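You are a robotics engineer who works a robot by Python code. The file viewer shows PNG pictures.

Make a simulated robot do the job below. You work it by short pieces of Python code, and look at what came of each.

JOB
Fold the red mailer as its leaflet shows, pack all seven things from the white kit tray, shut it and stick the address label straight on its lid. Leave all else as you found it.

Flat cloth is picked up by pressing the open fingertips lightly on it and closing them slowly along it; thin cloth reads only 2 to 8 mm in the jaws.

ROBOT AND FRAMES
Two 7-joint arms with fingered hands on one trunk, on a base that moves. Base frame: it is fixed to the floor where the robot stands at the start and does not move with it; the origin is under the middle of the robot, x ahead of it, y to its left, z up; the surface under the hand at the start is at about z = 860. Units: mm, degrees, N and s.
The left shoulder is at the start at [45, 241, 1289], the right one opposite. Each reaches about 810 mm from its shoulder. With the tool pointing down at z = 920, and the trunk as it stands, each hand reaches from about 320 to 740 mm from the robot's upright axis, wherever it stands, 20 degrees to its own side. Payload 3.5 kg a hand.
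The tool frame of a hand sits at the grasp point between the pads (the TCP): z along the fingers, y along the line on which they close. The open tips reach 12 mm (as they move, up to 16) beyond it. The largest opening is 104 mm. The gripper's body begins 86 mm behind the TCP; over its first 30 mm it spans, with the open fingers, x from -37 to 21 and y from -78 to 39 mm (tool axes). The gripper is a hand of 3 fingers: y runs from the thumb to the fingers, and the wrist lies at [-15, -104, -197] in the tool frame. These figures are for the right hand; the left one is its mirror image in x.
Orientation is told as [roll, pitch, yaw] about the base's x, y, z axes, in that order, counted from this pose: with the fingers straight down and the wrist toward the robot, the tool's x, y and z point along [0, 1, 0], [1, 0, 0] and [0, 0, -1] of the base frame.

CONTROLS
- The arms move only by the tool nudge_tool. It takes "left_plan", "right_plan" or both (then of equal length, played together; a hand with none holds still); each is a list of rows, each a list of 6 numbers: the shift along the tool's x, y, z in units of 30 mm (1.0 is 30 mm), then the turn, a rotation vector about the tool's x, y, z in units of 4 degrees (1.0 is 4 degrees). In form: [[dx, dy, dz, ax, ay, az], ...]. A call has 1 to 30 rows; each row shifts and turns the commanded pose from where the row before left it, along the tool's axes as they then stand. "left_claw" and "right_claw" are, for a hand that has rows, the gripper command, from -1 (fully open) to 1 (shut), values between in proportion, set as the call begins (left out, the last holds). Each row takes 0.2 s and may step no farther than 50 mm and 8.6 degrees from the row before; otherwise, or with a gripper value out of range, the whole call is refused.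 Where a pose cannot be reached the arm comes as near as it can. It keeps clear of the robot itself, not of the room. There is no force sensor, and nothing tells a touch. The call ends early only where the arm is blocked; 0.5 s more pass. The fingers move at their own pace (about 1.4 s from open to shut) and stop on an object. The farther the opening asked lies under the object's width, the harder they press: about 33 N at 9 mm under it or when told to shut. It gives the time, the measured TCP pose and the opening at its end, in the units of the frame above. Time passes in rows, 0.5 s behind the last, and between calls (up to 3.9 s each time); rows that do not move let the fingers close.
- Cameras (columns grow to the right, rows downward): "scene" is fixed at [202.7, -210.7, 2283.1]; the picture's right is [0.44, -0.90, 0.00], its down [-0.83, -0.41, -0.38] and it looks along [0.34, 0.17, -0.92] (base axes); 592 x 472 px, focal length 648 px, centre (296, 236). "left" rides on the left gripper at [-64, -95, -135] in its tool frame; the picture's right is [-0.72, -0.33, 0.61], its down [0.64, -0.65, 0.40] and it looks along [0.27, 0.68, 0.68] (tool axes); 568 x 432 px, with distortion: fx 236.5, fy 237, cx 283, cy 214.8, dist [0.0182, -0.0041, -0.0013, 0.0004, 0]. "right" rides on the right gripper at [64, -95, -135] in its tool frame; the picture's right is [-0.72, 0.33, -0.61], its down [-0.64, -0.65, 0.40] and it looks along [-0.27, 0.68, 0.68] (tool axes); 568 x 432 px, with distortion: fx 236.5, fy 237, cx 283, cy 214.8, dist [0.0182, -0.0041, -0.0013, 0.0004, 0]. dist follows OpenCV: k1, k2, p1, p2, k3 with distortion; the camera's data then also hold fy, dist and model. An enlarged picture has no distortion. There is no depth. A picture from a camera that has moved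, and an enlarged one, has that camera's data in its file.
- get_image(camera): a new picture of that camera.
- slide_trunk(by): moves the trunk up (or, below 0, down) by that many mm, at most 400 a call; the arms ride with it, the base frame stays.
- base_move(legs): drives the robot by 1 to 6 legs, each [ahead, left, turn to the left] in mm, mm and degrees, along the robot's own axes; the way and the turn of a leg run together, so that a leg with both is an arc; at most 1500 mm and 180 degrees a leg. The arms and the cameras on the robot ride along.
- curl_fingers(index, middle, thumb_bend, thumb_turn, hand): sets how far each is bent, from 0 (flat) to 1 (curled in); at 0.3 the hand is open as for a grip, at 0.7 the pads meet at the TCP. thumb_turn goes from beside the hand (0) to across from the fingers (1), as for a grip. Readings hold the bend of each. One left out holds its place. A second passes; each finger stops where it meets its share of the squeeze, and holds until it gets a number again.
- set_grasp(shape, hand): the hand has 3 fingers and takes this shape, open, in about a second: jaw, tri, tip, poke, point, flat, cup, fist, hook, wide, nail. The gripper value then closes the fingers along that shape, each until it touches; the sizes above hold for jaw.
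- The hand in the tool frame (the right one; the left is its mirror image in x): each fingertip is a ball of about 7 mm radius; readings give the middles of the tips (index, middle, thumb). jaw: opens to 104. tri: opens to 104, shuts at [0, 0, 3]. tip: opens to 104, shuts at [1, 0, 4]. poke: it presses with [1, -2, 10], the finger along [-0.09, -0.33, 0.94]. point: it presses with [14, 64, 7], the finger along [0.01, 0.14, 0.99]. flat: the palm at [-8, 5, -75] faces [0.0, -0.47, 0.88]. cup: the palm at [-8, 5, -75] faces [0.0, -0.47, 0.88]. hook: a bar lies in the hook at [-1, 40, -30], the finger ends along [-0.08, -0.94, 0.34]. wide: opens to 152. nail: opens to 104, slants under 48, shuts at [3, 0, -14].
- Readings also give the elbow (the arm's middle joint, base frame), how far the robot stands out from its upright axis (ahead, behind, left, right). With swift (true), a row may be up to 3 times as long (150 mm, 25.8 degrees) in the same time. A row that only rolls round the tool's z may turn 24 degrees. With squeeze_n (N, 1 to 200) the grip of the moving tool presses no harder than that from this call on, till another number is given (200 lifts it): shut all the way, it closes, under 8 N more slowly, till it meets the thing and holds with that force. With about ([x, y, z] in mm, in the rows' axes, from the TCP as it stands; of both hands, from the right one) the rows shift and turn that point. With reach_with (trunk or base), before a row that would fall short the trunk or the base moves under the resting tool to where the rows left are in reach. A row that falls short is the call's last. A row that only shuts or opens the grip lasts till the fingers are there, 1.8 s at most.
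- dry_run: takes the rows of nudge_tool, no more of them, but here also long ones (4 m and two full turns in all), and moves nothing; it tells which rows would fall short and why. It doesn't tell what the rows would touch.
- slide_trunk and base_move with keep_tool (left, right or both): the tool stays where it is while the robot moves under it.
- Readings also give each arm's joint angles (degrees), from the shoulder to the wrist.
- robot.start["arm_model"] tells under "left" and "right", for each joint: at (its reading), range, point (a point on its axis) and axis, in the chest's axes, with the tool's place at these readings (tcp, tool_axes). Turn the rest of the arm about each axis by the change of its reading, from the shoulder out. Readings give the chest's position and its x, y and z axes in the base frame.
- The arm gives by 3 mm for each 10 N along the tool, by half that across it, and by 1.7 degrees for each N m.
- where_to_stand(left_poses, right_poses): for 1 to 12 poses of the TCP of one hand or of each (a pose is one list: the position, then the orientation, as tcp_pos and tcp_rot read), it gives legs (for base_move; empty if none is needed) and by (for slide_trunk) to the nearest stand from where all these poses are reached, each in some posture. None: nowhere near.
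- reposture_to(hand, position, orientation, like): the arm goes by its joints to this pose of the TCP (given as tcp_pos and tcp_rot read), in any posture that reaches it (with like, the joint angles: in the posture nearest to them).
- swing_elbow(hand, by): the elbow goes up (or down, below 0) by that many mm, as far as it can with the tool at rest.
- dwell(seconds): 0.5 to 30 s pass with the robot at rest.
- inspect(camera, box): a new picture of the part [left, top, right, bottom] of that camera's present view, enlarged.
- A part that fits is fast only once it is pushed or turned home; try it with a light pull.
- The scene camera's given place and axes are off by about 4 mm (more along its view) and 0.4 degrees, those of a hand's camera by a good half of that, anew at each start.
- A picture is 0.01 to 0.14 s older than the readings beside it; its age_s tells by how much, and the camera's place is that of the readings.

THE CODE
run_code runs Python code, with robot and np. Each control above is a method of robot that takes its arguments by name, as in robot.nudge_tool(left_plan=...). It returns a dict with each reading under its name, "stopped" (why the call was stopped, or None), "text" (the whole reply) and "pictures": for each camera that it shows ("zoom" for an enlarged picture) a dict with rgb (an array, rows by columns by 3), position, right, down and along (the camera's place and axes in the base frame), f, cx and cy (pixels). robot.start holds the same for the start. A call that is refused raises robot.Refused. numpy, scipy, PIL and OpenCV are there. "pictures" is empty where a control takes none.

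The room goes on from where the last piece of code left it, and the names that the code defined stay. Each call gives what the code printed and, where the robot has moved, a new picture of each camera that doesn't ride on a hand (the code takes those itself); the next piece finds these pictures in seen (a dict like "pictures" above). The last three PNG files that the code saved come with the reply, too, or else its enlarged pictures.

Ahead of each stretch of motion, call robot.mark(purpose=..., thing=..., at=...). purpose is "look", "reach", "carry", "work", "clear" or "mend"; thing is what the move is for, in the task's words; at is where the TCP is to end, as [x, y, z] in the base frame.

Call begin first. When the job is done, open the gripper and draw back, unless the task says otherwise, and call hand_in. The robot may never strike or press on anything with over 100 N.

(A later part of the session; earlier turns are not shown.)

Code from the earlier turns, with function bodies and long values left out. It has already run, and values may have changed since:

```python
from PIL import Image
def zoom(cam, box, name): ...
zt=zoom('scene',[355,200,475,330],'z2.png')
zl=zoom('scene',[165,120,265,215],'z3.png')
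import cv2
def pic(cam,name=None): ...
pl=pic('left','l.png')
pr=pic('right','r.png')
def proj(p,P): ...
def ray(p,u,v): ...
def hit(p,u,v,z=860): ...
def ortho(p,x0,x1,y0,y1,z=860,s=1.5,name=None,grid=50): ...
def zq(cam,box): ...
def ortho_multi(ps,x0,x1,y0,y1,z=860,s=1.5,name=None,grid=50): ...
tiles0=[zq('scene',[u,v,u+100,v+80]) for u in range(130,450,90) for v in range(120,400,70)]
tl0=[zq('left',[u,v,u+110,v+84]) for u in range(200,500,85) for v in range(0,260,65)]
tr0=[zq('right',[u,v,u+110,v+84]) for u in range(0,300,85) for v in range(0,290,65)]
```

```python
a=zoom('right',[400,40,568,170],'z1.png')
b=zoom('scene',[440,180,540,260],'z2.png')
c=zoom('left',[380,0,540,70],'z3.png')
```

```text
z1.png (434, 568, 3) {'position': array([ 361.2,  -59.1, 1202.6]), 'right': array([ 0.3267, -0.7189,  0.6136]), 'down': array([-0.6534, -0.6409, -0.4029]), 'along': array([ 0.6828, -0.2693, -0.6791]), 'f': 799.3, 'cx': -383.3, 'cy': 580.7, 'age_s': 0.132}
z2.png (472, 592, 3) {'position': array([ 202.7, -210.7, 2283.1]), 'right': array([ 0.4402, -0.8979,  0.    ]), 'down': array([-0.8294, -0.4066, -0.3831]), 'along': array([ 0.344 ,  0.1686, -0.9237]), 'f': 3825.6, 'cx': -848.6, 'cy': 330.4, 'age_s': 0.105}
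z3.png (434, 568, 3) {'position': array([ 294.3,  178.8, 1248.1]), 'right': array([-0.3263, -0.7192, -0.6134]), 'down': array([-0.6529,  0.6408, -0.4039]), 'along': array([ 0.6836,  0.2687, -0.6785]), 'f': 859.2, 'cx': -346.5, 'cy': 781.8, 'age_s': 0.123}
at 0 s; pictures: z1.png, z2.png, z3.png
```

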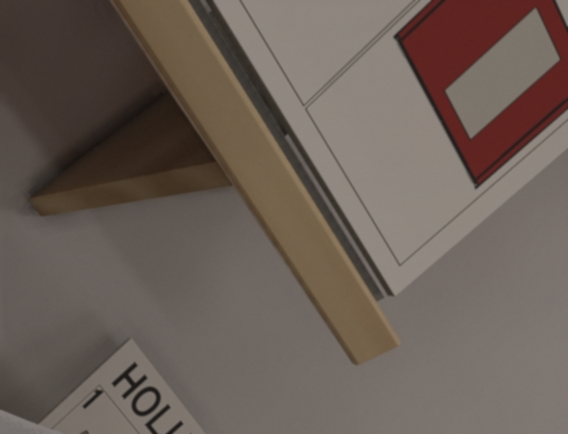

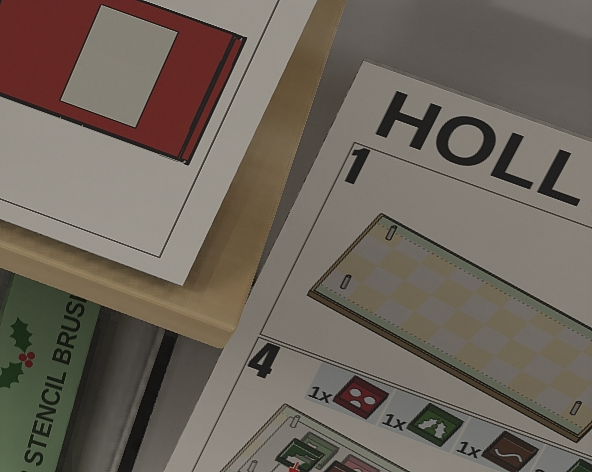

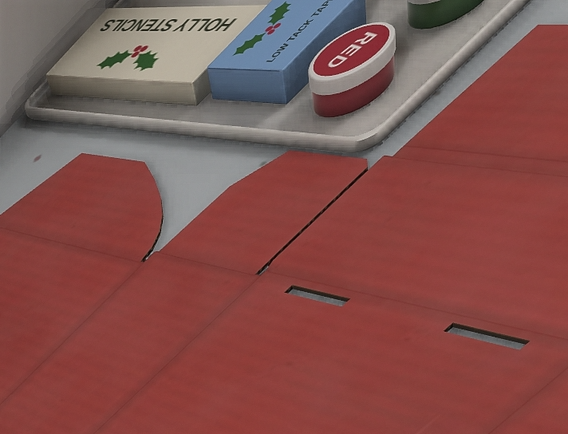

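```python
from scipy.optimize import least_squares
from scipy.spatial.transform import Rotation as Rot
S0=robot.start['pictures']['scene']
def o2w(u,v,z): return np.array([950-v/2.4,320-u/2.4,z])
obs=[ # (kind, S, L, R)
('b',(92,773),(100,751),(113,753)),('b',(110,1101),(121,1080),None),('b',(470,1258),(482,1239),None),
('b',(290,299),(300,273),(314,288)),('b',(1079,253),(1093,226),(1096,242)),('b',(934,196),(945,169),(951,186)),
('b',(429,226),(438,199),(453,214)),('b',(266,627),(276,602),(288,607)),('b',(1332,699),(1348,675),(1348,682)),
('b',(716,1244),(728,1224),(733,1222)),('b',(768,1241),(780,1221),(785,1219)),('b',(1177,1174),None,(1194,1153)),
('b',(1156,693),(1170,669),(1172,676)),('b',(266,746),(276,724),(288,727)),
('t',(1060,169),(1068,148),(1076,166)),('t',(45,568),(53,549),(72,555)),('t',(120,704),(129,686),(146,689)),('t',(986,139),(994,119),(1003,137))]
cams=[S0,pl,pr]; zz=[860,861,861]
rays=[]
for i,o in enumerate(obs):
    for c in range(3):
        if o[1+c] is not None:
            d=o2w(*o[1+c],zz[c])-cams[c]['position']; rays.append((i,c,d/np.linalg.norm(d)))
def res(x):
    cp=x[:18].reshape(3,6); zt,th=x[18:20]; xy=x[20:].reshape(-1,2); r=[]
    for i,c,d in rays:
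        P=np.r_[xy[i],zt+(th if obs[i][0]=='b' else 0)]
        dd=Rot.from_rotvec(np.radians(cp[c,3:])).apply(d); o=cams[c]['position']+cp[c,:3]
        v=P-o; e=v-dd*(v@dd); r+=list(e/0.35)
    r+=list(cp[0,:3]/3.5)+list(cp[0,3:]/0.3)
    for c in (1,2): r+=list(cp[c,:3]/1.8)+list(cp[c,3:]/0.2)
    r+=[(zt-860)/2,(th-2)/2]
    return np.array(r)
x0=np.r_[np.zeros(18),860,2,np.concatenate([o2w(*o[1],860)[:2] for o in obs])]
sol=least_squares(res,x0); x=sol.x
np.set_printoptions(precision=2,suppress=True,linewidth=160)
print(x[:18].reshape(3,6),x[18:20],np.sqrt(np.mean(sol.fun[:len(rays)*3]**2))*0.35)
print(x[20:].reshape(-1,2))
CP=x[:18].reshape(3,6).copy()
```

```text
[[ 2.61 -1.85  0.82 -0.15 -0.26 -0.02]
 [ 1.71 -1.   -0.76 -0.03  0.01 -0.05]
 [-2.4   1.49  0.88 -0.03 -0.43  0.09]] [859.58   2.59] 0.1172664544157617
[[ 637.04  276.11]
 [ 500.46  267.94]
 [ 434.77  118.24]
 [ 834.68  193.51]
 [ 854.34 -135.34]
 [ 878.16  -74.42]
 [ 865.61  135.69]
 [ 698.41  203.37]
 [ 668.12 -240.88]
 [ 440.81   16.06]
 [ 442.08   -5.57]
 [ 470.01 -176.09]
 [ 670.62 -167.25]
 [ 648.28  203.31]
 [ 890.71 -127.27]
 [ 723.44  296.56]
 [ 666.52  265.01]
 [ 903.11  -96.37]]
at 0 s; pictures: none, as the robot has not moved
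```

```python
def camR(p): return np.stack([p['right'],p['down'],p['along']],1)
CORR={}
for c,n in enumerate(['scene','left','right']):
    Rc=camR(cams[c]); CORR[n]=(Rc.T@CP[c,:3], Rc.T@np.radians(CP[c,3:]))
def fix(p,n):
    if p.get('fixed'): return p
    q=dict(p); Rc=camR(p); t,w=CORR[n]
    q['position']=p['position']+Rc@t; R2=Rc@Rot.from_rotvec(w).as_matrix()
    q['right'],q['down'],q['along']=R2.T; q['fixed']=True; return q
def zq(cam,box): return fix(robot.inspect(camera=cam, box=[int(b) for b in box])['pictures']['zoom'],cam)
def zoom(cam,box,name):
    p=zq(cam,box); Image.fromarray(p['rgb']).save(name); return p
def pic(cam,name=None):
    p=fix(robot.get_image(camera=cam)['pictures'][cam],cam)
    if name: Image.fromarray(p['rgb']).save(name)
    return p
def tri(*obs):
    A=np.zeros((3,3));b=np.zeros(3);L=[]
    for p,u,v in obs:
        d=ray(p,u,v);M=np.eye(3)-np.outer(d,d);A+=M;b+=M@p['position'];L.append((M,p['position']))
    P=np.linalg.solve(A,b); return P,[round(float(np.linalg.norm(M@(P-o))),1) for M,o in L]
a=fix(a,'right'); b=fix(b,'scene'); c=fix(c,'left'); zt=fix(zt,'scene'); zl=fix(zl,'scene')
S0=fix(S0,'scene'); pl=fix(pl,'left'); pr=fix(pr,'right')
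tiles0=[fix(p,'scene') for p in tiles0]; tl0=[fix(p,'left') for p in tl0]; tr0=[fix(p,'right') for p in tr0]
print('shelf top corner',tri((a,399,345),(b,233,335)))
print('shelf bottom corner',tri((a,359,364),(b,223,349)))
print('leaflet corner',tri((a,395,295),(b,182,286)))
print('holly leaflet corner',tri((a,130,339),(b,363,61)))
print('bracket low on wall', [ (pp:=a['position']+ray(a,40,213)*t) for t in (620,650,680)])
print('stencil box top near-left',tri((c,198,82),(zt,214,181)), hit(zt,214,181,885))
print('tape top far-left',tri((c,208,68),(zt,217,191)))
print('tape top near-left',tri((c,285,70),(zt,193,257)))
print('red top',tri((c,353,53),(zt,192,303)))
d1=zoom('left',[225,125,315,205],'z1.png')
d2=zoom('scene',[365,205,465,285],'z2.png')
d3=zoom('right',[260,140,360,240],'z3.png')
```

```text
Traceback (most recent call last):
  File "code12", line 23, in <module>
    a=fix(a,'right'); b=fix(b,'scene'); c=fix(c,'left'); zt=fix(zt,'scene'); zl=fix(zl,'scene')
                                          ~~~^^^^^^^^^^
  File "code12", line 7, in fix
    if p.get('fixed'): return p
       ^^^^^
AttributeError: 'int' object has no attribute 'get'
at 0 s; pictures: none, as the robot has not moved
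```

```python
c=zq('left',[380,0,540,70]); zt=fix(zt,'scene'); zl=fix(zl,'scene')
S0=fix(S0,'scene'); pl=fix(pl,'left'); pr=fix(pr,'right')
tiles0=[fix(p,'scene') for p in tiles0]; tl0=[fix(p,'left') for p in tl0]; tr0=[fix(p,'right') for p in tr0]
print('shelf top corner',tri((a,399,345),(b,233,335)))
print('shelf bottom corner',tri((a,359,364),(b,223,349)))
print('leaflet corner',tri((a,395,295),(b,182,286)))
print('holly leaflet corner',tri((a,130,339),(b,363,61)))
print('bracket low on wall', [ a['position']+ray(a,40,213)*t for t in (600,620,650)])
print('stencil box top near-left',tri((c,198,82),(zt,214,181)))
print('tape top far-left',tri((c,208,68),(zt,217,191)))
print('tape top near-left',tri((c,285,70),(zt,193,257)))
print('red top',tri((c,353,53),(zt,192,303)))
d1=zoom('left',[225,125,315,205],'z1.png')
d2=zoom('scene',[365,205,465,285],'z2.png')
d3=zoom('right',[260,140,360,240],'z3.png')
```

```text
shelf top corner (array([ 750.22, -314.08, 1219.6 ]), [0.5, 0.5])
shelf bottom corner (array([ 751.07, -314.37, 1206.46]), [0.3, 0.3])
leaflet corner (array([ 754.79, -294.43, 1226.52]), [0.1, 0.1])
holly leaflet corner (array([ 912.83, -328.96, 1124.99]), [0.2, 0.2])
bracket low on wall [array([ 927.74, -231.2 , 1124.87]), array([ 946.7 , -236.98, 1122.25]), array([ 975.15, -245.66, 1118.32])]
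stencil box top near-left (array([ 802.84, -177.55,  877.41]), [1.6, 1.6])
tape top far-left (array([ 795.89, -181.15,  883.54]), [0.2, 0.2])
tape top near-left (array([ 747.78, -185.13,  883.01]), [0.6, 0.6])
red top (array([ 718.8 , -196.55,  884.3 ]), [0.7, 0.7])
at 0 s; pictures: z1.png, z2.png, z3.png
```

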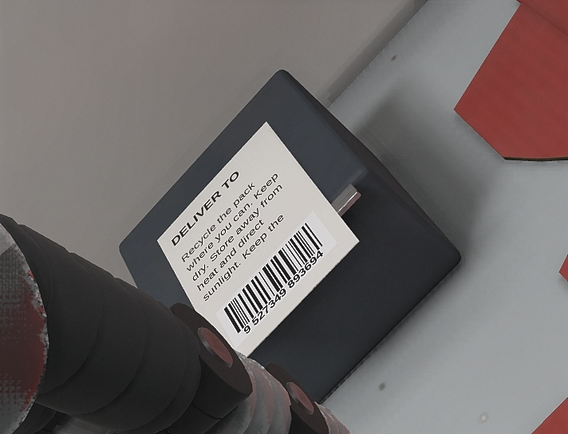

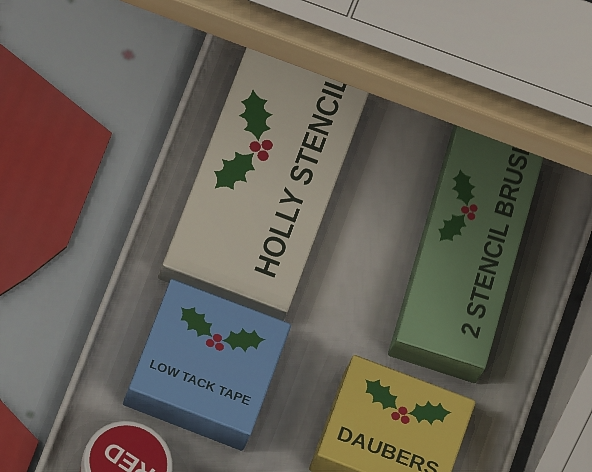

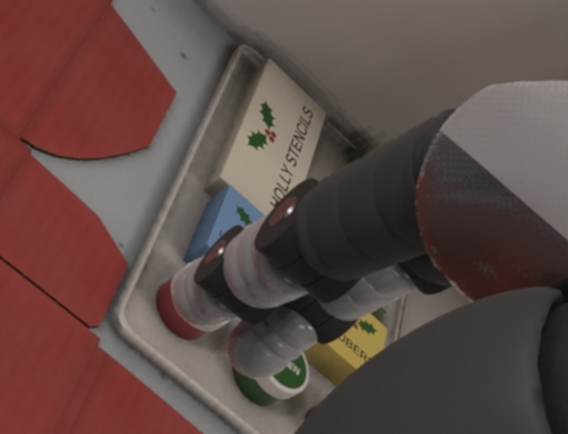

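```python
for n,o1,o2 in [('label far-left',(157,235),(230,131)),('label far-right',(267,122),(374,185)),('label near-right',(359,241),(272,383)),('bar end',(357,193),(321,340)),('disp far right top',(283,70),(438,155)),('disp near right bottom',(461,258),(359,405))]:
    print(n,tri((d1,*o1),(zl,*o2)))
print(hit(zl,124,327,950))
def ortho_f(ps,C,ang,u0,u1,v0,v1,z=862,s=2.4,name=None,grid=25,gain=None):
    # u ahead, v to the left, in a frame at C turned by ang
    us=np.arange(u1,u0,-1/s); vs=np.arange(v1,v0,-1/s); V,U=np.meshgrid(vs,us)
    ca,sa=np.cos(np.radians(ang)),np.sin(np.radians(ang))
    P=np.stack([C[0]+U*ca-V*sa,C[1]+U*sa+V*ca,np.full_like(U,z)],-1)
    out=np.zeros(U.shape+(3,),np.uint8); best=np.zeros(U.shape)
    for p in ps:
        uv=proj(p,P).astype(np.float32); h,w=p['rgb'].shape[:2]
        m=np.minimum(np.minimum(uv[...,0],w-1-uv[...,0]),np.minimum(uv[...,1],h-1-uv[...,1]))
        m=np.where((P-p['position'])@p['along']>0,m,-1)
        im=cv2.remap(p['rgb'],uv[...,0],uv[...,1],cv2.INTER_CUBIC)
        k=m>best; out[k]=im[k]; best[k]=m[k]
    if gain: out=np.clip(out.astype(float)*gain,0,255).astype(np.uint8)
    im=out
    if grid:
        for x in range(int(np.ceil(u0/grid))*grid,int(u1)+1,grid):
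            v=int(round((u1-x)*s)); cv2.line(im,(0,v),(12,v),(255,255,0),1); cv2.putText(im,str(x),(14,v+4),0,0.4,(255,255,0),1)
        for y in range(int(np.ceil(v0/grid))*grid,int(v1)+1,grid):
            u=int(round((v1-y)*s)); cv2.line(im,(u,0),(u,12),(255,255,0),1); cv2.putText(im,str(y),(u-14,24),0,0.4,(255,255,0),1)
    if name: Image.fromarray(im).save(name)
    return im
pA=np.array([637.04,276.11]);pB=np.array([668.12,-240.88]); ang0=np.degrees(np.arctan2(pB[0]-pA[0],pA[1]-pB[1])); print(ang0)
mid=(pA+pB)/2; C0=mid-68.4*np.array([np.cos(np.radians(ang0)),np.sin(np.radians(ang0))]); print(C0)
ortho_f(tl0,C0,ang0,-200,375,-275,275,862,2.4,'o.png',gain=1.4);
```

```text
label far-left (array([822.12, 332.82, 938.37]), [0.6, 0.6])
label far-right (array([828.33, 258.71, 934.72]), [0.0, 0.0])
label near-right (array([715.15, 251.96, 933.59]), [0.2, 0.2])
bar end (array([746.62, 243.3 , 928.95]), [0.2, 0.2])
disp far right top (array([858.28, 240.04, 930.64]), [0.3, 0.3])
disp near right bottom (array([751.5 , 233.45, 859.44]), [0.3, 0.3])
[703.88 321.57 950.  ]
3.440322262039207
[584.3   13.51]
at 0 s; pictures: o.png
```

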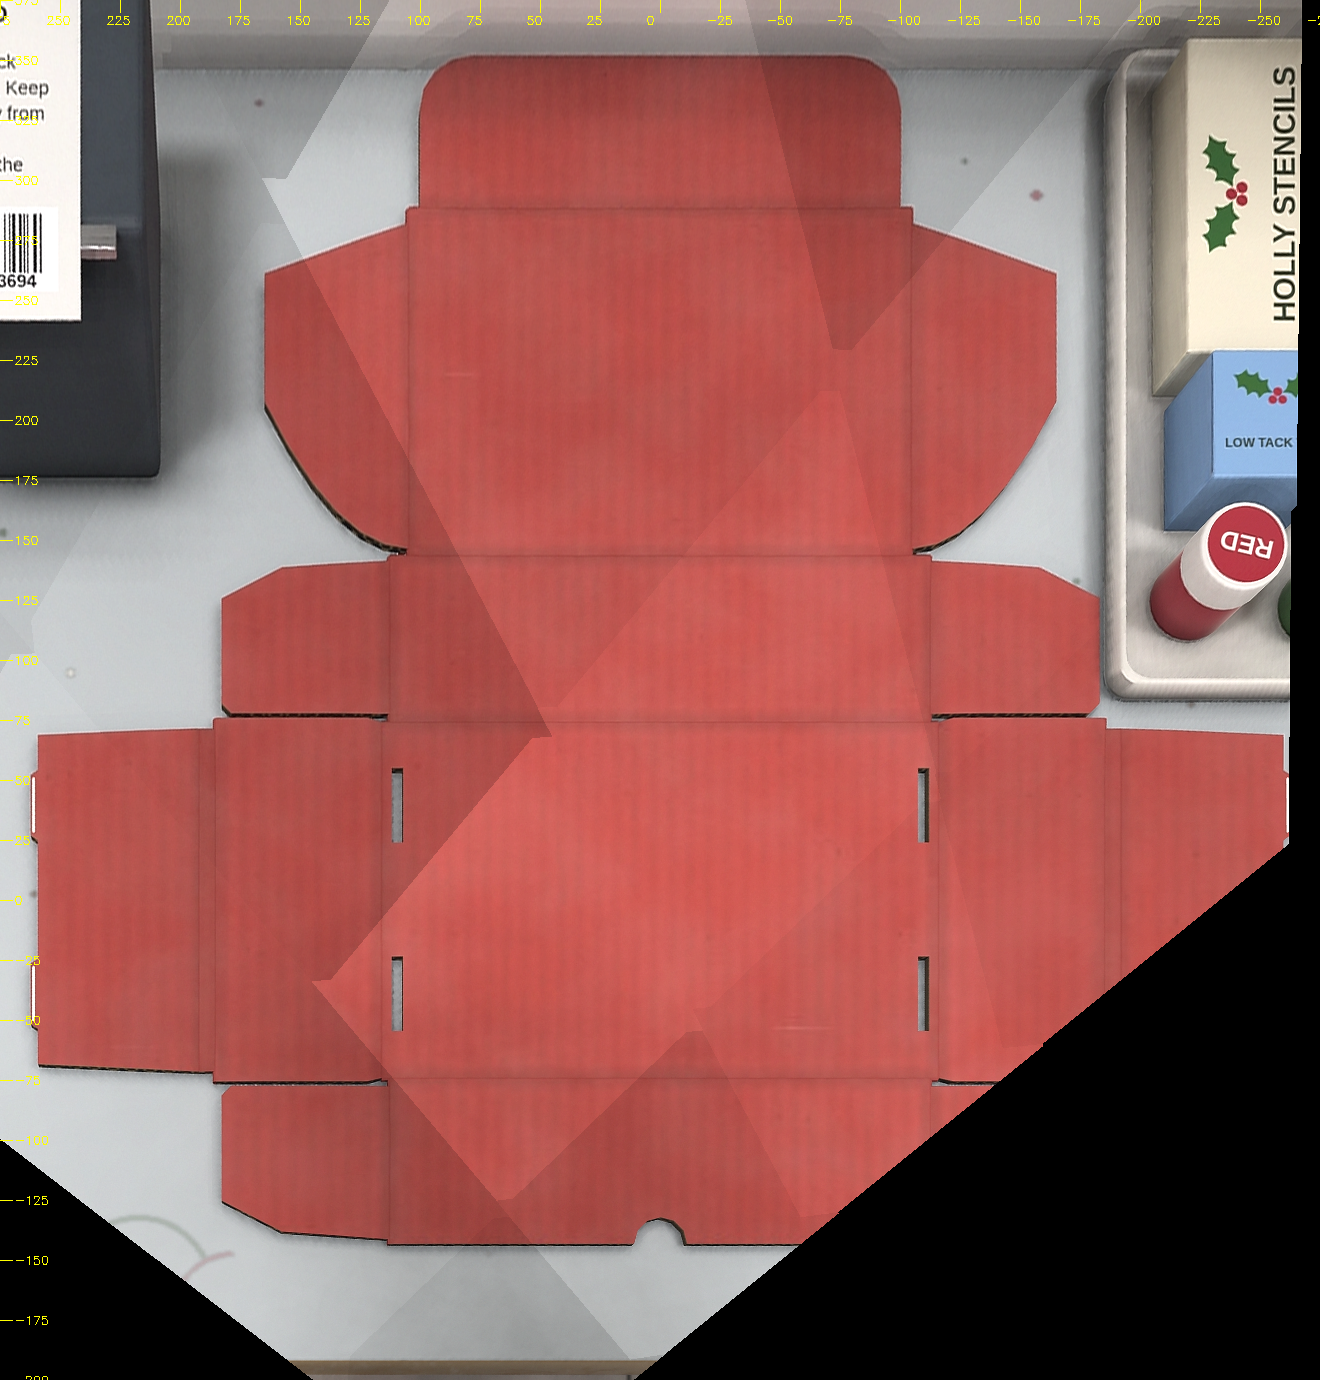

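```python
R0=np.array([[0,1,0],[1,0,0],[0,0,-1.]]).T
def rpy2R(rpy): return Rot.from_euler('xyz',rpy,degrees=True).as_matrix()@R0
def R2rpy(R): return Rot.from_matrix(R@R0.T).as_euler('xyz',degrees=True)
st=robot.start
def tips(st,h):
    R=rpy2R(st[h+'_tcp_rot']); return np.array(st[h+'_tcp_pos'])+np.array(st[h+'_fingertips'])@R.T
def zat(cam,P,half,name=None,base=None):
    p=base or pic(cam); u,v=proj(p,P); h,w=p['rgb'].shape[:2]
    hv=half*h/w
    u=np.clip(u,half,w-half); v=np.clip(v,hv,h-hv)
    q=zq(cam,[u-half,v-hv,u+half,v+hv])
    if name: Image.fromarray(q['rgb']).save(name)
    return q
def draw_ball(q,P,r=7,col=(0,255,0),im=None):
    im=q['rgb'].copy() if im is None else im
    uv=proj(q,P); d=P-q['position']; dist=np.linalg.norm(d); d=d/dist
    e1=np.cross(d,[0,0,1.]); e1/=np.linalg.norm(e1); e2=np.cross(d,e1)
    pts=np.array([P+r*(np.cos(t)*e1+np.sin(t)*e2) for t in np.linspace(0,2*np.pi,40)])
    cv2.polylines(im,[np.round(proj(q,pts)).astype(np.int32)],True,col,1); cv2.circle(im,tuple(int(round(k)) for k in uv),2,col,-1)
    return im
T=tips(st,'left'); print(T)
q1=zat('scene',T[2],20); q2=zat('left',T[2],25); q3=zat('right',tips(st,'right')[2],25)
for q,n,P in((q1,'z1.png',T[2]),(q2,'z2.png',T[2]),(q3,'z3.png',tips(st,'right')[2])):
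    im=np.clip(q['rgb']*1.6,0,255).astype(np.uint8); im=draw_ball(q,P,im=im)
    for k,col in enumerate([(255,0,0),(0,255,0),(0,0,255)]):
        e=np.zeros(3);e[k]=10; cv2.line(im,tuple(int(t) for t in proj(q,P)),tuple(int(t) for t in proj(q,P+e)),col,1)
    Image.fromarray(im).save(n)
```

```text
[[ 446.81  235.4  1109.6 ]
 [ 447.71  252.4  1109.3 ]
 [ 329.8   242.   1110.7 ]]
at 0 s; pictures: z1.png, z2.png, z3.png
```

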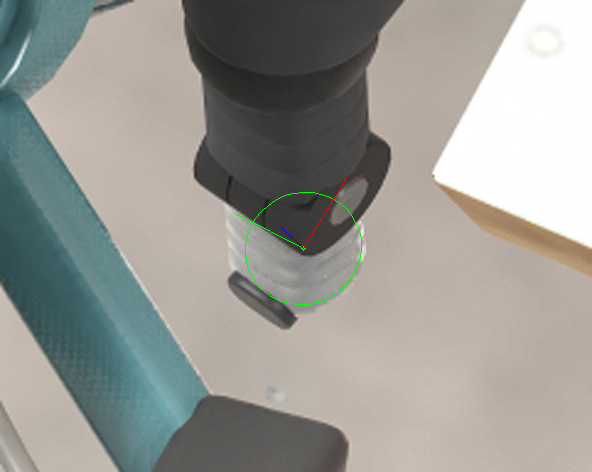

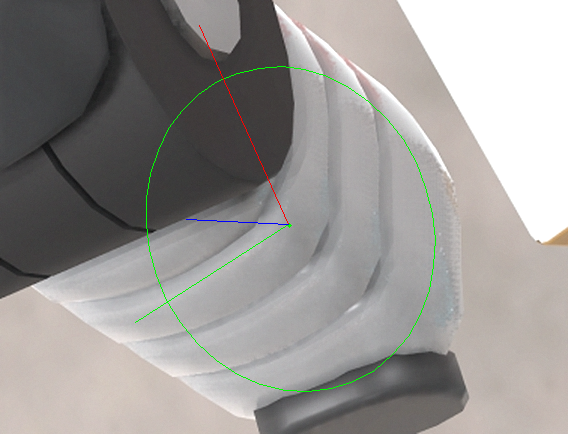

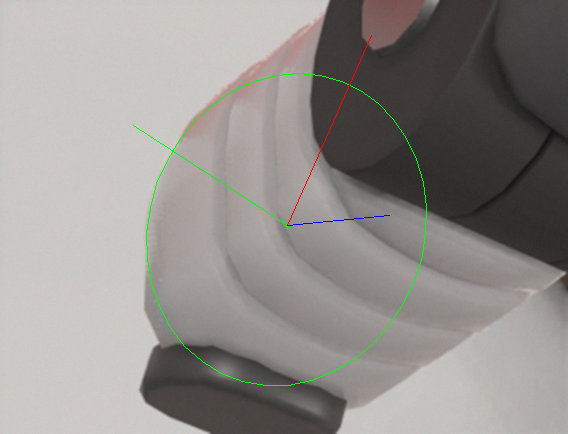

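```python
AM=robot.start['arm_model']
def fk_chest(h,q):
    m=AM[h]; R=np.eye(3); t=np.zeros(3); pts=[]; axs=[]
    for i in range(7):
        a=np.array(m['axis'][i]); a=a/np.linalg.norm(a); p=np.array(m['point'][i])
        pts.append(R@p+t); axs.append(R@a)
        Ri=Rot.from_rotvec(a*np.radians(q[i]-m['at'][i])).as_matrix()
        t=R@(p-Ri@p)+t; R=R@Ri
    return R@np.array(m['tcp'])+t, R@np.array(m['tool_axes']).T, np.array(pts), np.array(axs)
def chest(st): return np.array(st['chest position']), np.array(st['chest axes']).T
def fk(h,q,ch):
    p,R,pts,axs=fk_chest(h,q); c,Rc=ch
    return c+Rc@p, Rc@R, c+pts@Rc.T, axs@Rc.T
def ik(h,P,R,ch,q0,w0=0.02):
    rng=np.array(AM[h]['range']); q0=np.clip(q0,rng[:,0]+.01,rng[:,1]-.01)
    def f(q):
        p,Rq,_,_=fk(h,q,ch)
        return np.r_[p-P,4*np.degrees(Rot.from_matrix(Rq@R.T).as_rotvec()),w0*(q-q0)]
    s=least_squares(f,q0,bounds=(rng[:,0],rng[:,1]),max_nfev=60)
    return s.x,np.linalg.norm(s.fun[:3]),np.linalg.norm(s.fun[3:6])/4
ch0=chest(st)
for h in ('left','right'):
    p,R,pts,_=fk(h,st[h+'_joint angles'],ch0); print(h,p,R2rpy(R),pts[[1,3,5,6]])
for h,P,rpy in [('right',[440,0,870],[0,-15,3]),('right',[440,-30,870],[0,-45,3]),('right',[500,-30,930],[0,0,3]),('left',[590,70,872],[0,0,3]),('left',[590,70,872],[0,0,-45]),
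   ('left',[600,270,872],[0,-15,-87]),('right',[600,-250,872],[0,-15,93]),('left',[720,170,872],[0,0,3]),('left',[720,170,872],[0,-20,-87]),('left',[790,170,872],[0,-20,-87]),('right',[720,-150,872],[0,0,3]),('right',[860,-200,875],[0,0,93]),('right',[720,-200,875],[0,0,93])]:
    q,ep,er=ik(h,np.array(P,float),rpy2R(rpy),ch0,np.array(st[h+'_joint angles'])); print(h,P,rpy,q.round(),round(ep,1),round(er,1),fk(h,q,ch0)[2][3].round())
```

```text
left [ 389.1   241.57 1112.34] [-0.03 -0.02 -0.03] [[  45.65  240.   1288.  ]
 [ 195.95  441.43 1118.79]
 [ 284.6   256.82 1309.48]
 [ 317.72  256.78 1265.57]]
right [ 456.73 -124.24 1066.3 ] [-0.01  0.02 -0.01] [[  45.65 -241.   1288.  ]
 [ 199.43 -183.53 1033.34]
 [ 352.41 -139.3  1263.5 ]
 [ 385.5  -139.34 1219.57]]
right [440, 0, 870] [0, -15, 3] [  5.  -5. -39. 101. -34. -63.  39.] 0.0 0.0 [  74. -197.  990.]
right [440, -30, 870] [0, -45, 3] [  6.  12. -57.  94. -75. -53.  90.] 0.0 0.0 [  72. -282.  989.]
right [500, -30, 930] [0, 0, 3] [ 23. -13. -24.  96. -17. -84.  19.] 0.0 0.0 [ 163. -162. 1020.]
left [590, 70, 872] [0, 0, 3] [ 47.   6. -50.  67.   8. -67.  49.] 0.0 0.0 [ 263.  251. 1078.]
left [590, 70, 872] [0, 0, -45] [ 48.   9. -40.  58.  45. -56. -22.] 0.0 0.0 [ 271.  267. 1088.]
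left [600, 270, 872] [0, -15, -87] [  65.   20.  -44.   11.  101.  -78. -113.] 30.8 7.4 [ 310.  325. 1168.]
right [600, -250, 872] [0, -15, 93] [  65.   16.  -22.   11.   78.  -82. -115.] 34.8 8.4 [ 314. -314. 1169.]
left [720, 170, 872] [0, 0, 3] [ 68.  -2. -35.  11.  18. -34.  21.] 22.2 3.2 [ 325.  211. 1175.]
left [720, 170, 872] [0, -20, -87] [  68.   10.  -52.   11.  111.  -60. -108.] 85.5 18.6 [ 324.  273. 1173.]
left [790, 170, 872] [0, -20, -87] [  68.    8.  -35.   11.   94.  -55. -107.] 126.7 25.6 [ 327.  266. 1179.]
right [720, -150, 872] [0, 0, 3] [ 67.  -5. -19.  11.   8. -34.  10.] 24.0 3.5 [ 325. -206. 1175.]
right [860, -200, 875] [0, 0, 93] [  72.    5.  -27.   11.   64.  -51. -105.] 169.9 31.5 [ 334. -254. 1197.]
right [720, -200, 875] [0, 0, 93] [  71.    7.  -38.   11.   75.  -63. -104.] 81.7 17.7 [ 332. -263. 1191.]
at 0 s; pictures: none, as the robot has not moved
```

```python
def wts(L=None,Rr=None):
    kw={}
    if L: kw['left_poses']=L
    if Rr: kw['right_poses']=Rr
    try:
        r=robot.where_to_stand(**kw); print(r['text'])
    except robot.Refused as e: print('ref',e)
wts([[590,70,872,0,0,3],[600,270,872,0,-15,-87],[720,170,872,0,0,3],[790,170,872,0,-20,-87]],[[440,0,870,0,-15,3],[600,-250,872,0,-15,93],[720,-200,875,0,0,93]])
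wts(None,[[860,-200,875,0,0,93]])
wts(None,[[860,-200,875,0,0,3]])
wts([[600,270,872,0,-15,-87]])
wts([[720,290,940,0,-60,3]])
print(robot.start['text'])
```

```text
legs: None
by: None
legs: [[300.0, -75.0, 0.0], [0.0, 0.0, 15.0]]
by: -100.0
legs: [[300.0, 0.0, 0.0]]
by: 0.0
legs: [[75.0, 0.0, 0.0]]
by: -200.0
legs: []
by: -200.0
t: 0.0
left_tcp_pos: [388.6, 241.7, 1113.0]
left_tcp_rot: [0.0, -0.1, 0.0]
left_grip_width: 103.3
left_shape: jaw
left_bend: [0.3, 0.3, 0.3, 0.97]
left_fingertips: [[-6.3, 58.2, 3.5], [10.7, 59.1, 3.8], [0.3, -58.8, 2.2]]
left_joint angles: [38.7, 43.6, -18.4, 142.8, 45.0, -114.9, 49.3]
left_elbow: [196.1, 442.0, 1115.8]
right_tcp_pos: [455.7, -123.3, 1067.6]
right_tcp_rot: [-0.1, 0.0, 0.0]
right_grip_width: 103.6
right_shape: jaw
right_bend: [0.3, 0.3, 0.3, 0.97]
right_fingertips: [[6.8, 58.0, 2.5], [-10.2, 58.9, 3.7], [0.0, -58.2, 1.9]]
right_joint angles: [29.8, -9.5, -15.7, 123.9, -13.3, -114.9, 8.2]
right_elbow: [197.7, -179.9, 1036.5]
trunk travel left (down, up): [-384.0, 370.0]
robot x, y, heading: [-1.3, -1.8, -0.0]
stands out: [532.0, 240.0, 514.0, 301.0]
chest position: [25.7, -0.5, 1289.4]
chest axes: [[0.9975, 0.0, -0.07], [0.0, 1.0, 0.0], [0.07, 0.0, 0.9975]]
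at 0 s; pictures: scene
```

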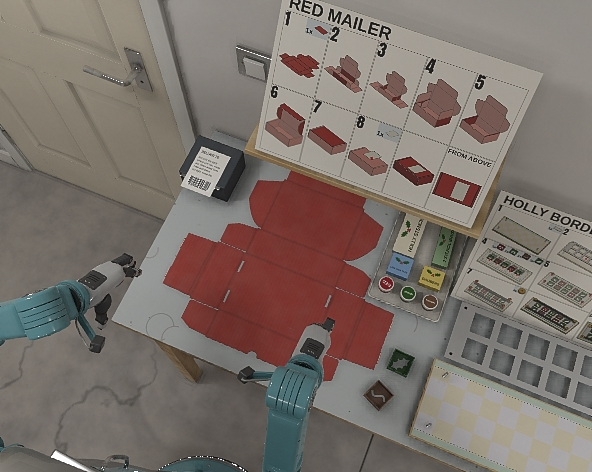

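```python
q1=zoom('scene',[0,330,330,472],'z1.png')
q2=zoom('left',[420,310,568,432],'z2.png')
q3=zoom('scene',[340,320,480,440],'z3.png')
print(hit(pl,552,400,300),hit(pl,552,400,100),hit(pr,22,425,300),hit(pr,22,425,100))
print(hit(S0,205,456,300),hit(S0,205,456,100),hit(S0,205,456,1500))
```

```text
[192.17 154.36 300.  ] [170.25 149.41 100.  ] [236.05 -84.35 300.  ] [208.88 -90.27 100.  ]
[216.04  77.25 300.  ] [217.12 106.46 100.  ] [ 209.55  -98.04 1500.  ]
at 0 s; pictures: z1.png, z2.png, z3.png
```

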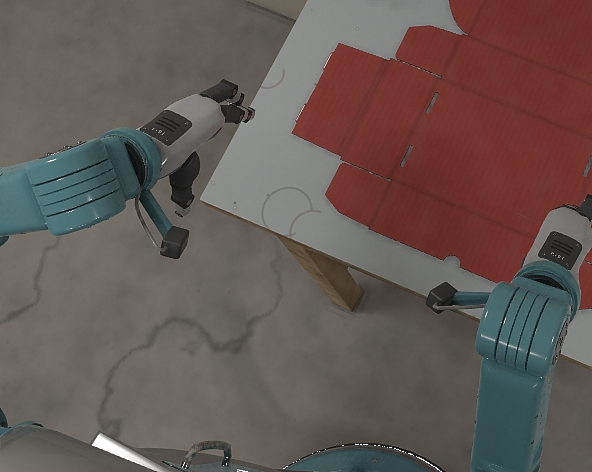

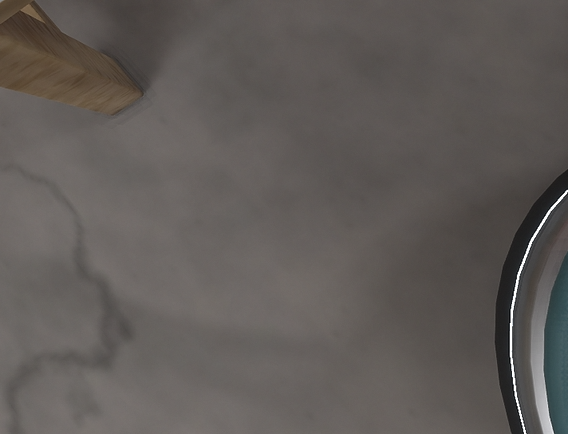

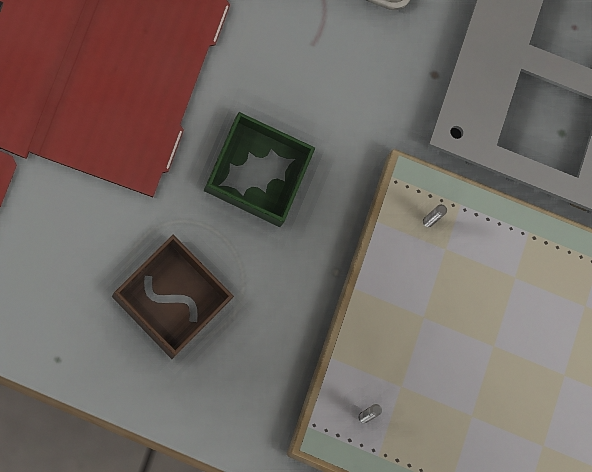

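```python
def B(u,v,z,C=None,a=None):
    C=C0 if C is None else C; a=ang0 if a is None else a
    ca,sa=np.cos(np.radians(a)),np.sin(np.radians(a))
    return np.array([C[0]+u*ca-v*sa,C[1]+u*sa+v*ca,860.+z])
def margin(h,q):
    rng=np.array(AM[h]['range']); return np.minimum(q-rng[:,0],rng[:,1]-q)
qn={'left':np.array([35,30,-30,95,30,-75,20.]),'right':np.array([35,30,-30,95,30,-75,20.])}
keys=[('right',B(-125,-30,15),[0,-15,3]),('right',B(-100,-30,50),[0,-40,3]),('right',B(-20,-30,70),[0,-20,3]),('left',B(0,130,10),[0,0,-25]),
('left',B(165,135,15),[0,-15,-42]),('left',B(40,110,130),[0,-15,-42]),('right',B(165,-135,15),[0,-15,48]),
('left',B(0,250,15),[0,-15,-87]),('left',B(0,250,15),[0,-15,-60]),('left',B(0,90,40),[0,0,-87]),('right',B(0,-250,15),[0,-15,93]),('right',B(0,-90,40),[0,0,93]),('left',B(0,40,120),[0,-15,-87]),
('right',[850,-205,875],[0,0,93]),('right',[850,-205,875],[25,0,93]),('right',[830,-290,875],[25,0,93]),('right',[720,-200,875],[0,0,3]),('left',[725,290,935],[0,-60,3]),('left',B(-65,-20,80),[0,-60,3]),('left',B(74,130,150),[0,-30,-40]),('right',B(74,0,260),[0,-50,20])]
for dx,dz in [(60,-120),(110,-100),(110,-150),(160,-100),(160,-50)]:
    ch=(ch0[0]+[dx,0,dz],ch0[1]); out=[]
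    for h,P,rpy in keys:
        q,ep,er=ik(h,np.array(P,float),rpy2R(rpy),ch,qn[h]); m=margin(h,q)
        out.append(f"{ep+4*er:.0f}/{m.min():.0f}j{m.argmin()+1}")
    print(dx,dz,' '.join(out))
```

```text
60 -120 0/17j4 0/18j4 0/23j6 0/33j6 0/36j2 0/39j6 0/27j2 0/14j6 0/36j6 0/21j6 0/12j6 0/20j6 0/22j6 195/9j4 281/9j4 272/9j4 0/39j2 0/30j2 0/32j2 0/43j4 0/26j2
110 -100 0/12j4 0/15j4 0/21j6 0/28j4 0/44j2 0/29j4 0/35j2 0/16j6 0/38j6 0/23j6 0/13j6 0/22j6 0/25j6 147/9j4 233/9j4 226/9j4 0/38j6 0/30j2 0/27j6 0/31j4 0/26j4
110 -150 0/6j6 0/8j4 0/12j6 0/24j4 0/45j2 0/29j4 0/37j2 0/12j6 0/33j6 0/18j6 0/10j6 0/16j6 0/20j6 140/9j4 227/9j4 220/9j4 0/31j6 0/33j2 0/24j4 0/29j4 0/26j4
160 -100 0/7j4 0/11j4 0/14j4 0/17j4 0/50j2 0/17j4 0/43j2 0/20j6 0/32j4 0/25j6 0/14j6 0/23j6 0/26j6 97/9j4 184/9j4 177/9j4 0/33j6 0/30j2 0/22j6 0/19j4 0/16j4
160 -50 0/14j4 0/19j4 0/19j4 0/22j4 0/49j2 0/19j4 0/41j2 0/20j6 0/38j4 0/31j6 0/20j6 0/28j6 0/31j6 108/9j4 194/9j4 187/9j4 0/41j6 0/45j4 0/21j6 0/22j4 0/17j4
at 0 s; pictures: none, as the robot has not moved
```

```python
cmd={}
def sync(r,hands=('left','right')):
    global st
    st=r
    for h in hands: cmd[h]=(np.array(r[h+'_tcp_pos'],float),rpy2R(r[h+'_tcp_rot']))
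def show(r,hs=('left','right')):
    print('t',r['t'],'stopped:',r['stopped'])
    for h in hs:
        P,R=cmd[h]; e=np.array(r[h+'_tcp_pos'])-P; er=np.degrees(Rot.from_matrix(rpy2R(r[h+'_tcp_rot'])@R.T).as_rotvec())
        print(h,r[h+'_tcp_pos'],r[h+'_tcp_rot'],'err',e.round(1),er.round(1),'w',r[h+'_grip_width'],r[h+'_shape'],r[h+'_bend'],'\n   tips',r[h+'_fingertips'],'q',r[h+'_joint angles'],'elb',r[h+'_elbow'])
robot.mark(purpose='reach',thing='red mailer',at=[546,-123,968])
r=robot.base_move(legs=[[90,0,0]]); print(r['stopped'])
r=robot.slide_trunk(by=-100); sync(r); print(r['text'])
```

```text
None
t: 3.2
left_tcp_pos: [489.7, 243.5, 994.3]
left_tcp_rot: [0.3, 3.3, 0.0]
left_grip_width: 103.3
left_shape: jaw
left_bend: [0.3, 0.3, 0.3, 0.97]
left_fingertips: [[-6.3, 58.2, 3.5], [10.7, 59.1, 3.8], [0.3, -58.8, 2.2]]
left_joint angles: [40.0, 44.8, -19.2, 143.7, 46.0, -114.7, 50.8]
left_elbow: [297.8, 447.7, 1018.4]
right_tcp_pos: [549.7, -121.7, 951.6]
right_tcp_rot: [0.0, 2.3, 0.1]
right_grip_width: 103.6
right_shape: jaw
right_bend: [0.3, 0.3, 0.3, 0.97]
right_fingertips: [[6.8, 58.0, 2.5], [-10.2, 58.9, 3.7], [0.0, -58.2, 1.9]]
right_joint angles: [29.2, -13.3, -14.6, 126.4, -17.7, -115.0, 3.8]
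right_elbow: [290.5, -162.3, 923.8]
trunk travel left (down, up): [-284.0, 470.0]
robot x, y, heading: [86.4, -2.2, -0.1]
stands out: [538.0, 240.0, 518.0, 304.0]
chest position: [138.9, -0.1, 1191.8]
chest axes: [[0.9903, 0.0017, -0.1392], [-0.0018, 1.0, 0.0], [0.1392, 0.0003, 0.9903]]
at 3 s; pictures: scene
```

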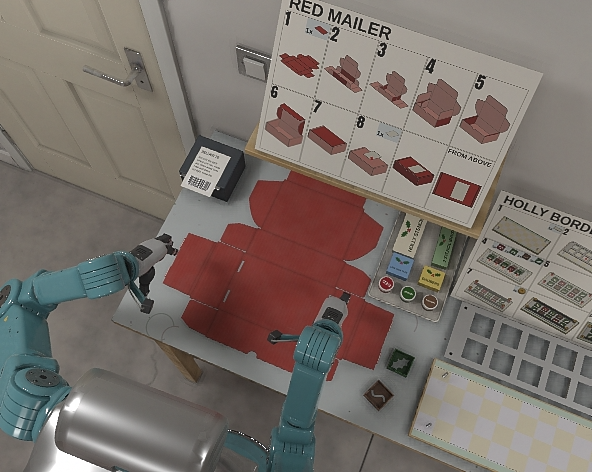

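```python
from scipy.spatial.transform import Slerp
def rotang(Ra,Rb): return np.degrees(np.linalg.norm(Rot.from_matrix(Ra.T@Rb).as_rotvec()))
def seg(A,Bp,step=45,astep=8,n=None):
    (Pa,Ra),(Pb,Rb)=A,Bp
    if n is None: n=max(1,int(np.ceil(np.linalg.norm(Pb-Pa)/step-1e-6)),int(np.ceil(rotang(Ra,Rb)/astep-1e-6)))
    w=Rot.from_matrix(Ra.T@Rb).as_rotvec()
    return [(Pa+(Pb-Pa)*k/n,Ra@Rot.from_rotvec(w*k/n).as_matrix()) for k in range(1,n+1)]
def path(start,*wps):
    out=[]; cur=start
    for w in wps:
        P,R=np.array(w[0],float),w[1]
        out+=seg(cur,(P,R),*(w[2:])); cur=(P,R)
    return out
def spline(start,wps,step=40,astep=7.5,n=None):
    # smooth curve through the way points, with an eased end
    from scipy.interpolate import PchipInterpolator as PC
    Ps=np.array([start[0]]+[np.array(w[0],float) for w in wps]); Rs=[start[1]]+[w[1] for w in wps]
    d=[max(np.linalg.norm(Ps[i+1]-Ps[i])/step,rotang(Rs[i],Rs[i+1])/astep,1e-3) for i in range(len(wps))]
    s=np.r_[0,np.cumsum(d)]; f=PC(s,Ps); sl=Slerp(s,Rot.from_matrix(Rs))
    N=n or int(np.ceil(s[-1]))
    while True:
        ts=np.linspace(0,s[-1],N+1); ts[-1]=s[-1]; out=[(f(t),sl(t).as_matrix()) for t in ts]
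        if all(np.linalg.norm(out[i+1][0]-out[i][0])<49 and rotang(out[i][1],out[i+1][1])<8.5 for i in range(N)): return out[1:]
        N+=1
def rows_of(start,poses):
    rows=[]; P,R=start
    for Pn,Rn in poses:
        rows.append([float(k) for k in np.r_[R.T@(Pn-P)/30,np.degrees(Rot.from_matrix(R.T@Rn).as_rotvec())/4]]); P,R=Pn,Rn
    return rows
def pad(L,Rr):
    n=max(len(L or []),len(Rr or []))
    if L: L=L+[L[-1]]*(n-len(L))
    if Rr: Rr=Rr+[Rr[-1]]*(n-len(Rr))
    return L,Rr,n
def dry(L=None,Rr=None):
    L,Rr,n=pad(L,Rr); kw={}
    k=int(np.ceil(n/30))
    idx=list(range(n-1,-1,-k))[::-1]
    if L: kw['left_plan']=rows_of(cmd['left'],[L[i] for i in idx])
    if Rr: kw['right_plan']=rows_of(cmd['right'],[Rr[i] for i in idx])
    r=robot.dry_run(**kw); print('DRY:',r['text']); return r
def go(L=None,Rr=None,lc=None,rc=None,quiet=False,**extra):
    global st
    L,Rr,n=pad(L,Rr); nch=int(np.ceil(n/30)); size=int(np.ceil(n/nch))
    for i in range(0,n,size):
        kw=dict(extra)
        if L:
            kw['left_plan']=rows_of(cmd['left'],L[i:i+size])
            if lc is not None and i==0: kw['left_claw']=lc
        if Rr:
            kw['right_plan']=rows_of(cmd['right'],Rr[i:i+size])
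            if rc is not None and i==0: kw['right_claw']=rc
        r=robot.nudge_tool(**kw); st=r
        if L: cmd['left']=L[i:i+size][-1]
        if Rr: cmd['right']=Rr[i:i+size][-1]
        hs=[h for h,x in (('left',L),('right',Rr)) if x]
        if r['stopped'] or 'short' in r['text']:
            print('!!',r['text']); show(r,hs); raise RuntimeError('stopped')
    if not quiet: show(r,hs)
    return r
def claw(w): return float(np.clip(1-2*w/104,-1,1))
robot.mark(purpose='reach',thing='red mailer, front wall',at=[470,-25,905])
r=robot.swing_elbow(hand='right',by=90); sync(r); print(r['text'])
r=robot.set_grasp(shape='nail',hand='right'); st=r; show(r)
```

```text
t: 3.7
left_tcp_pos: [488.8, 243.0, 993.6]
left_tcp_rot: [0.3, 3.3, 0.1]
left_grip_width: 103.3
left_shape: jaw
left_bend: [0.3, 0.3, 0.3, 0.97]
left_fingertips: [[-6.3, 58.2, 3.5], [10.7, 59.1, 3.8], [0.3, -58.8, 2.2]]
left_joint angles: [40.0, 44.8, -19.2, 143.7, 46.0, -114.7, 50.8]
left_elbow: [297.8, 447.7, 1018.4]
right_tcp_pos: [551.1, -122.4, 950.7]
right_tcp_rot: [-0.1, 2.3, 0.1]
right_grip_width: 103.6
right_shape: jaw
right_bend: [0.3, 0.3, 0.3, 0.97]
right_fingertips: [[6.8, 58.0, 2.5], [-10.2, 58.9, 3.7], [0.0, -58.2, 1.9]]
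right_joint angles: [29.1, -13.3, -14.6, 126.4, -17.7, -115.0, 3.8]
right_elbow: [290.5, -162.3, 923.8]
right hand out of reach, approached as far as the arm can: row 1
trunk travel left (down, up): [-284.0, 470.0]
robot x, y, heading: [86.5, -2.2, -0.1]
stands out: [538.0, 240.0, 518.0, 304.0]
chest position: [140.6, 0.4, 1189.7]
chest axes: [[0.9902, 0.0017, -0.1396], [-0.0017, 1.0, 0.0], [0.1396, 0.0002, 0.9902]]
t 4.6 stopped: None
left [488.7, 243.0, 993.6] [0.3, 3.3, 0.1] err [-0.1  0.   0. ] [0. 0. 0.] w 103.3 jaw [0.3, 0.3, 0.3, 0.97] 
   tips [[-6.3, 58.2, 3.5], [10.7, 59.1, 3.8], [0.3, -58.8, 2.2]] q [39.9, 44.8, -19.2, 143.7, 46.0, -114.7, 50.7] elb [300.0, 446.5, 1015.7]
right [551.0, -122.4, 950.6] [-0.1, 2.3, 0.1] err [-0.1  0.  -0.1] [0. 0. 0.] w 103.2 nail [0.31, 0.9, 0.3, 0.97] 
   tips [[0.8, 58.2, 2.9], [-9.5, -3.1, -42.9], [0.0, -58.2, 1.9]] q [29.1, -13.3, -14.6, 126.4, -17.7, -115.0, 3.8] elb [290.5, -162.3, 923.8]
at 5 s; pictures: scene
```

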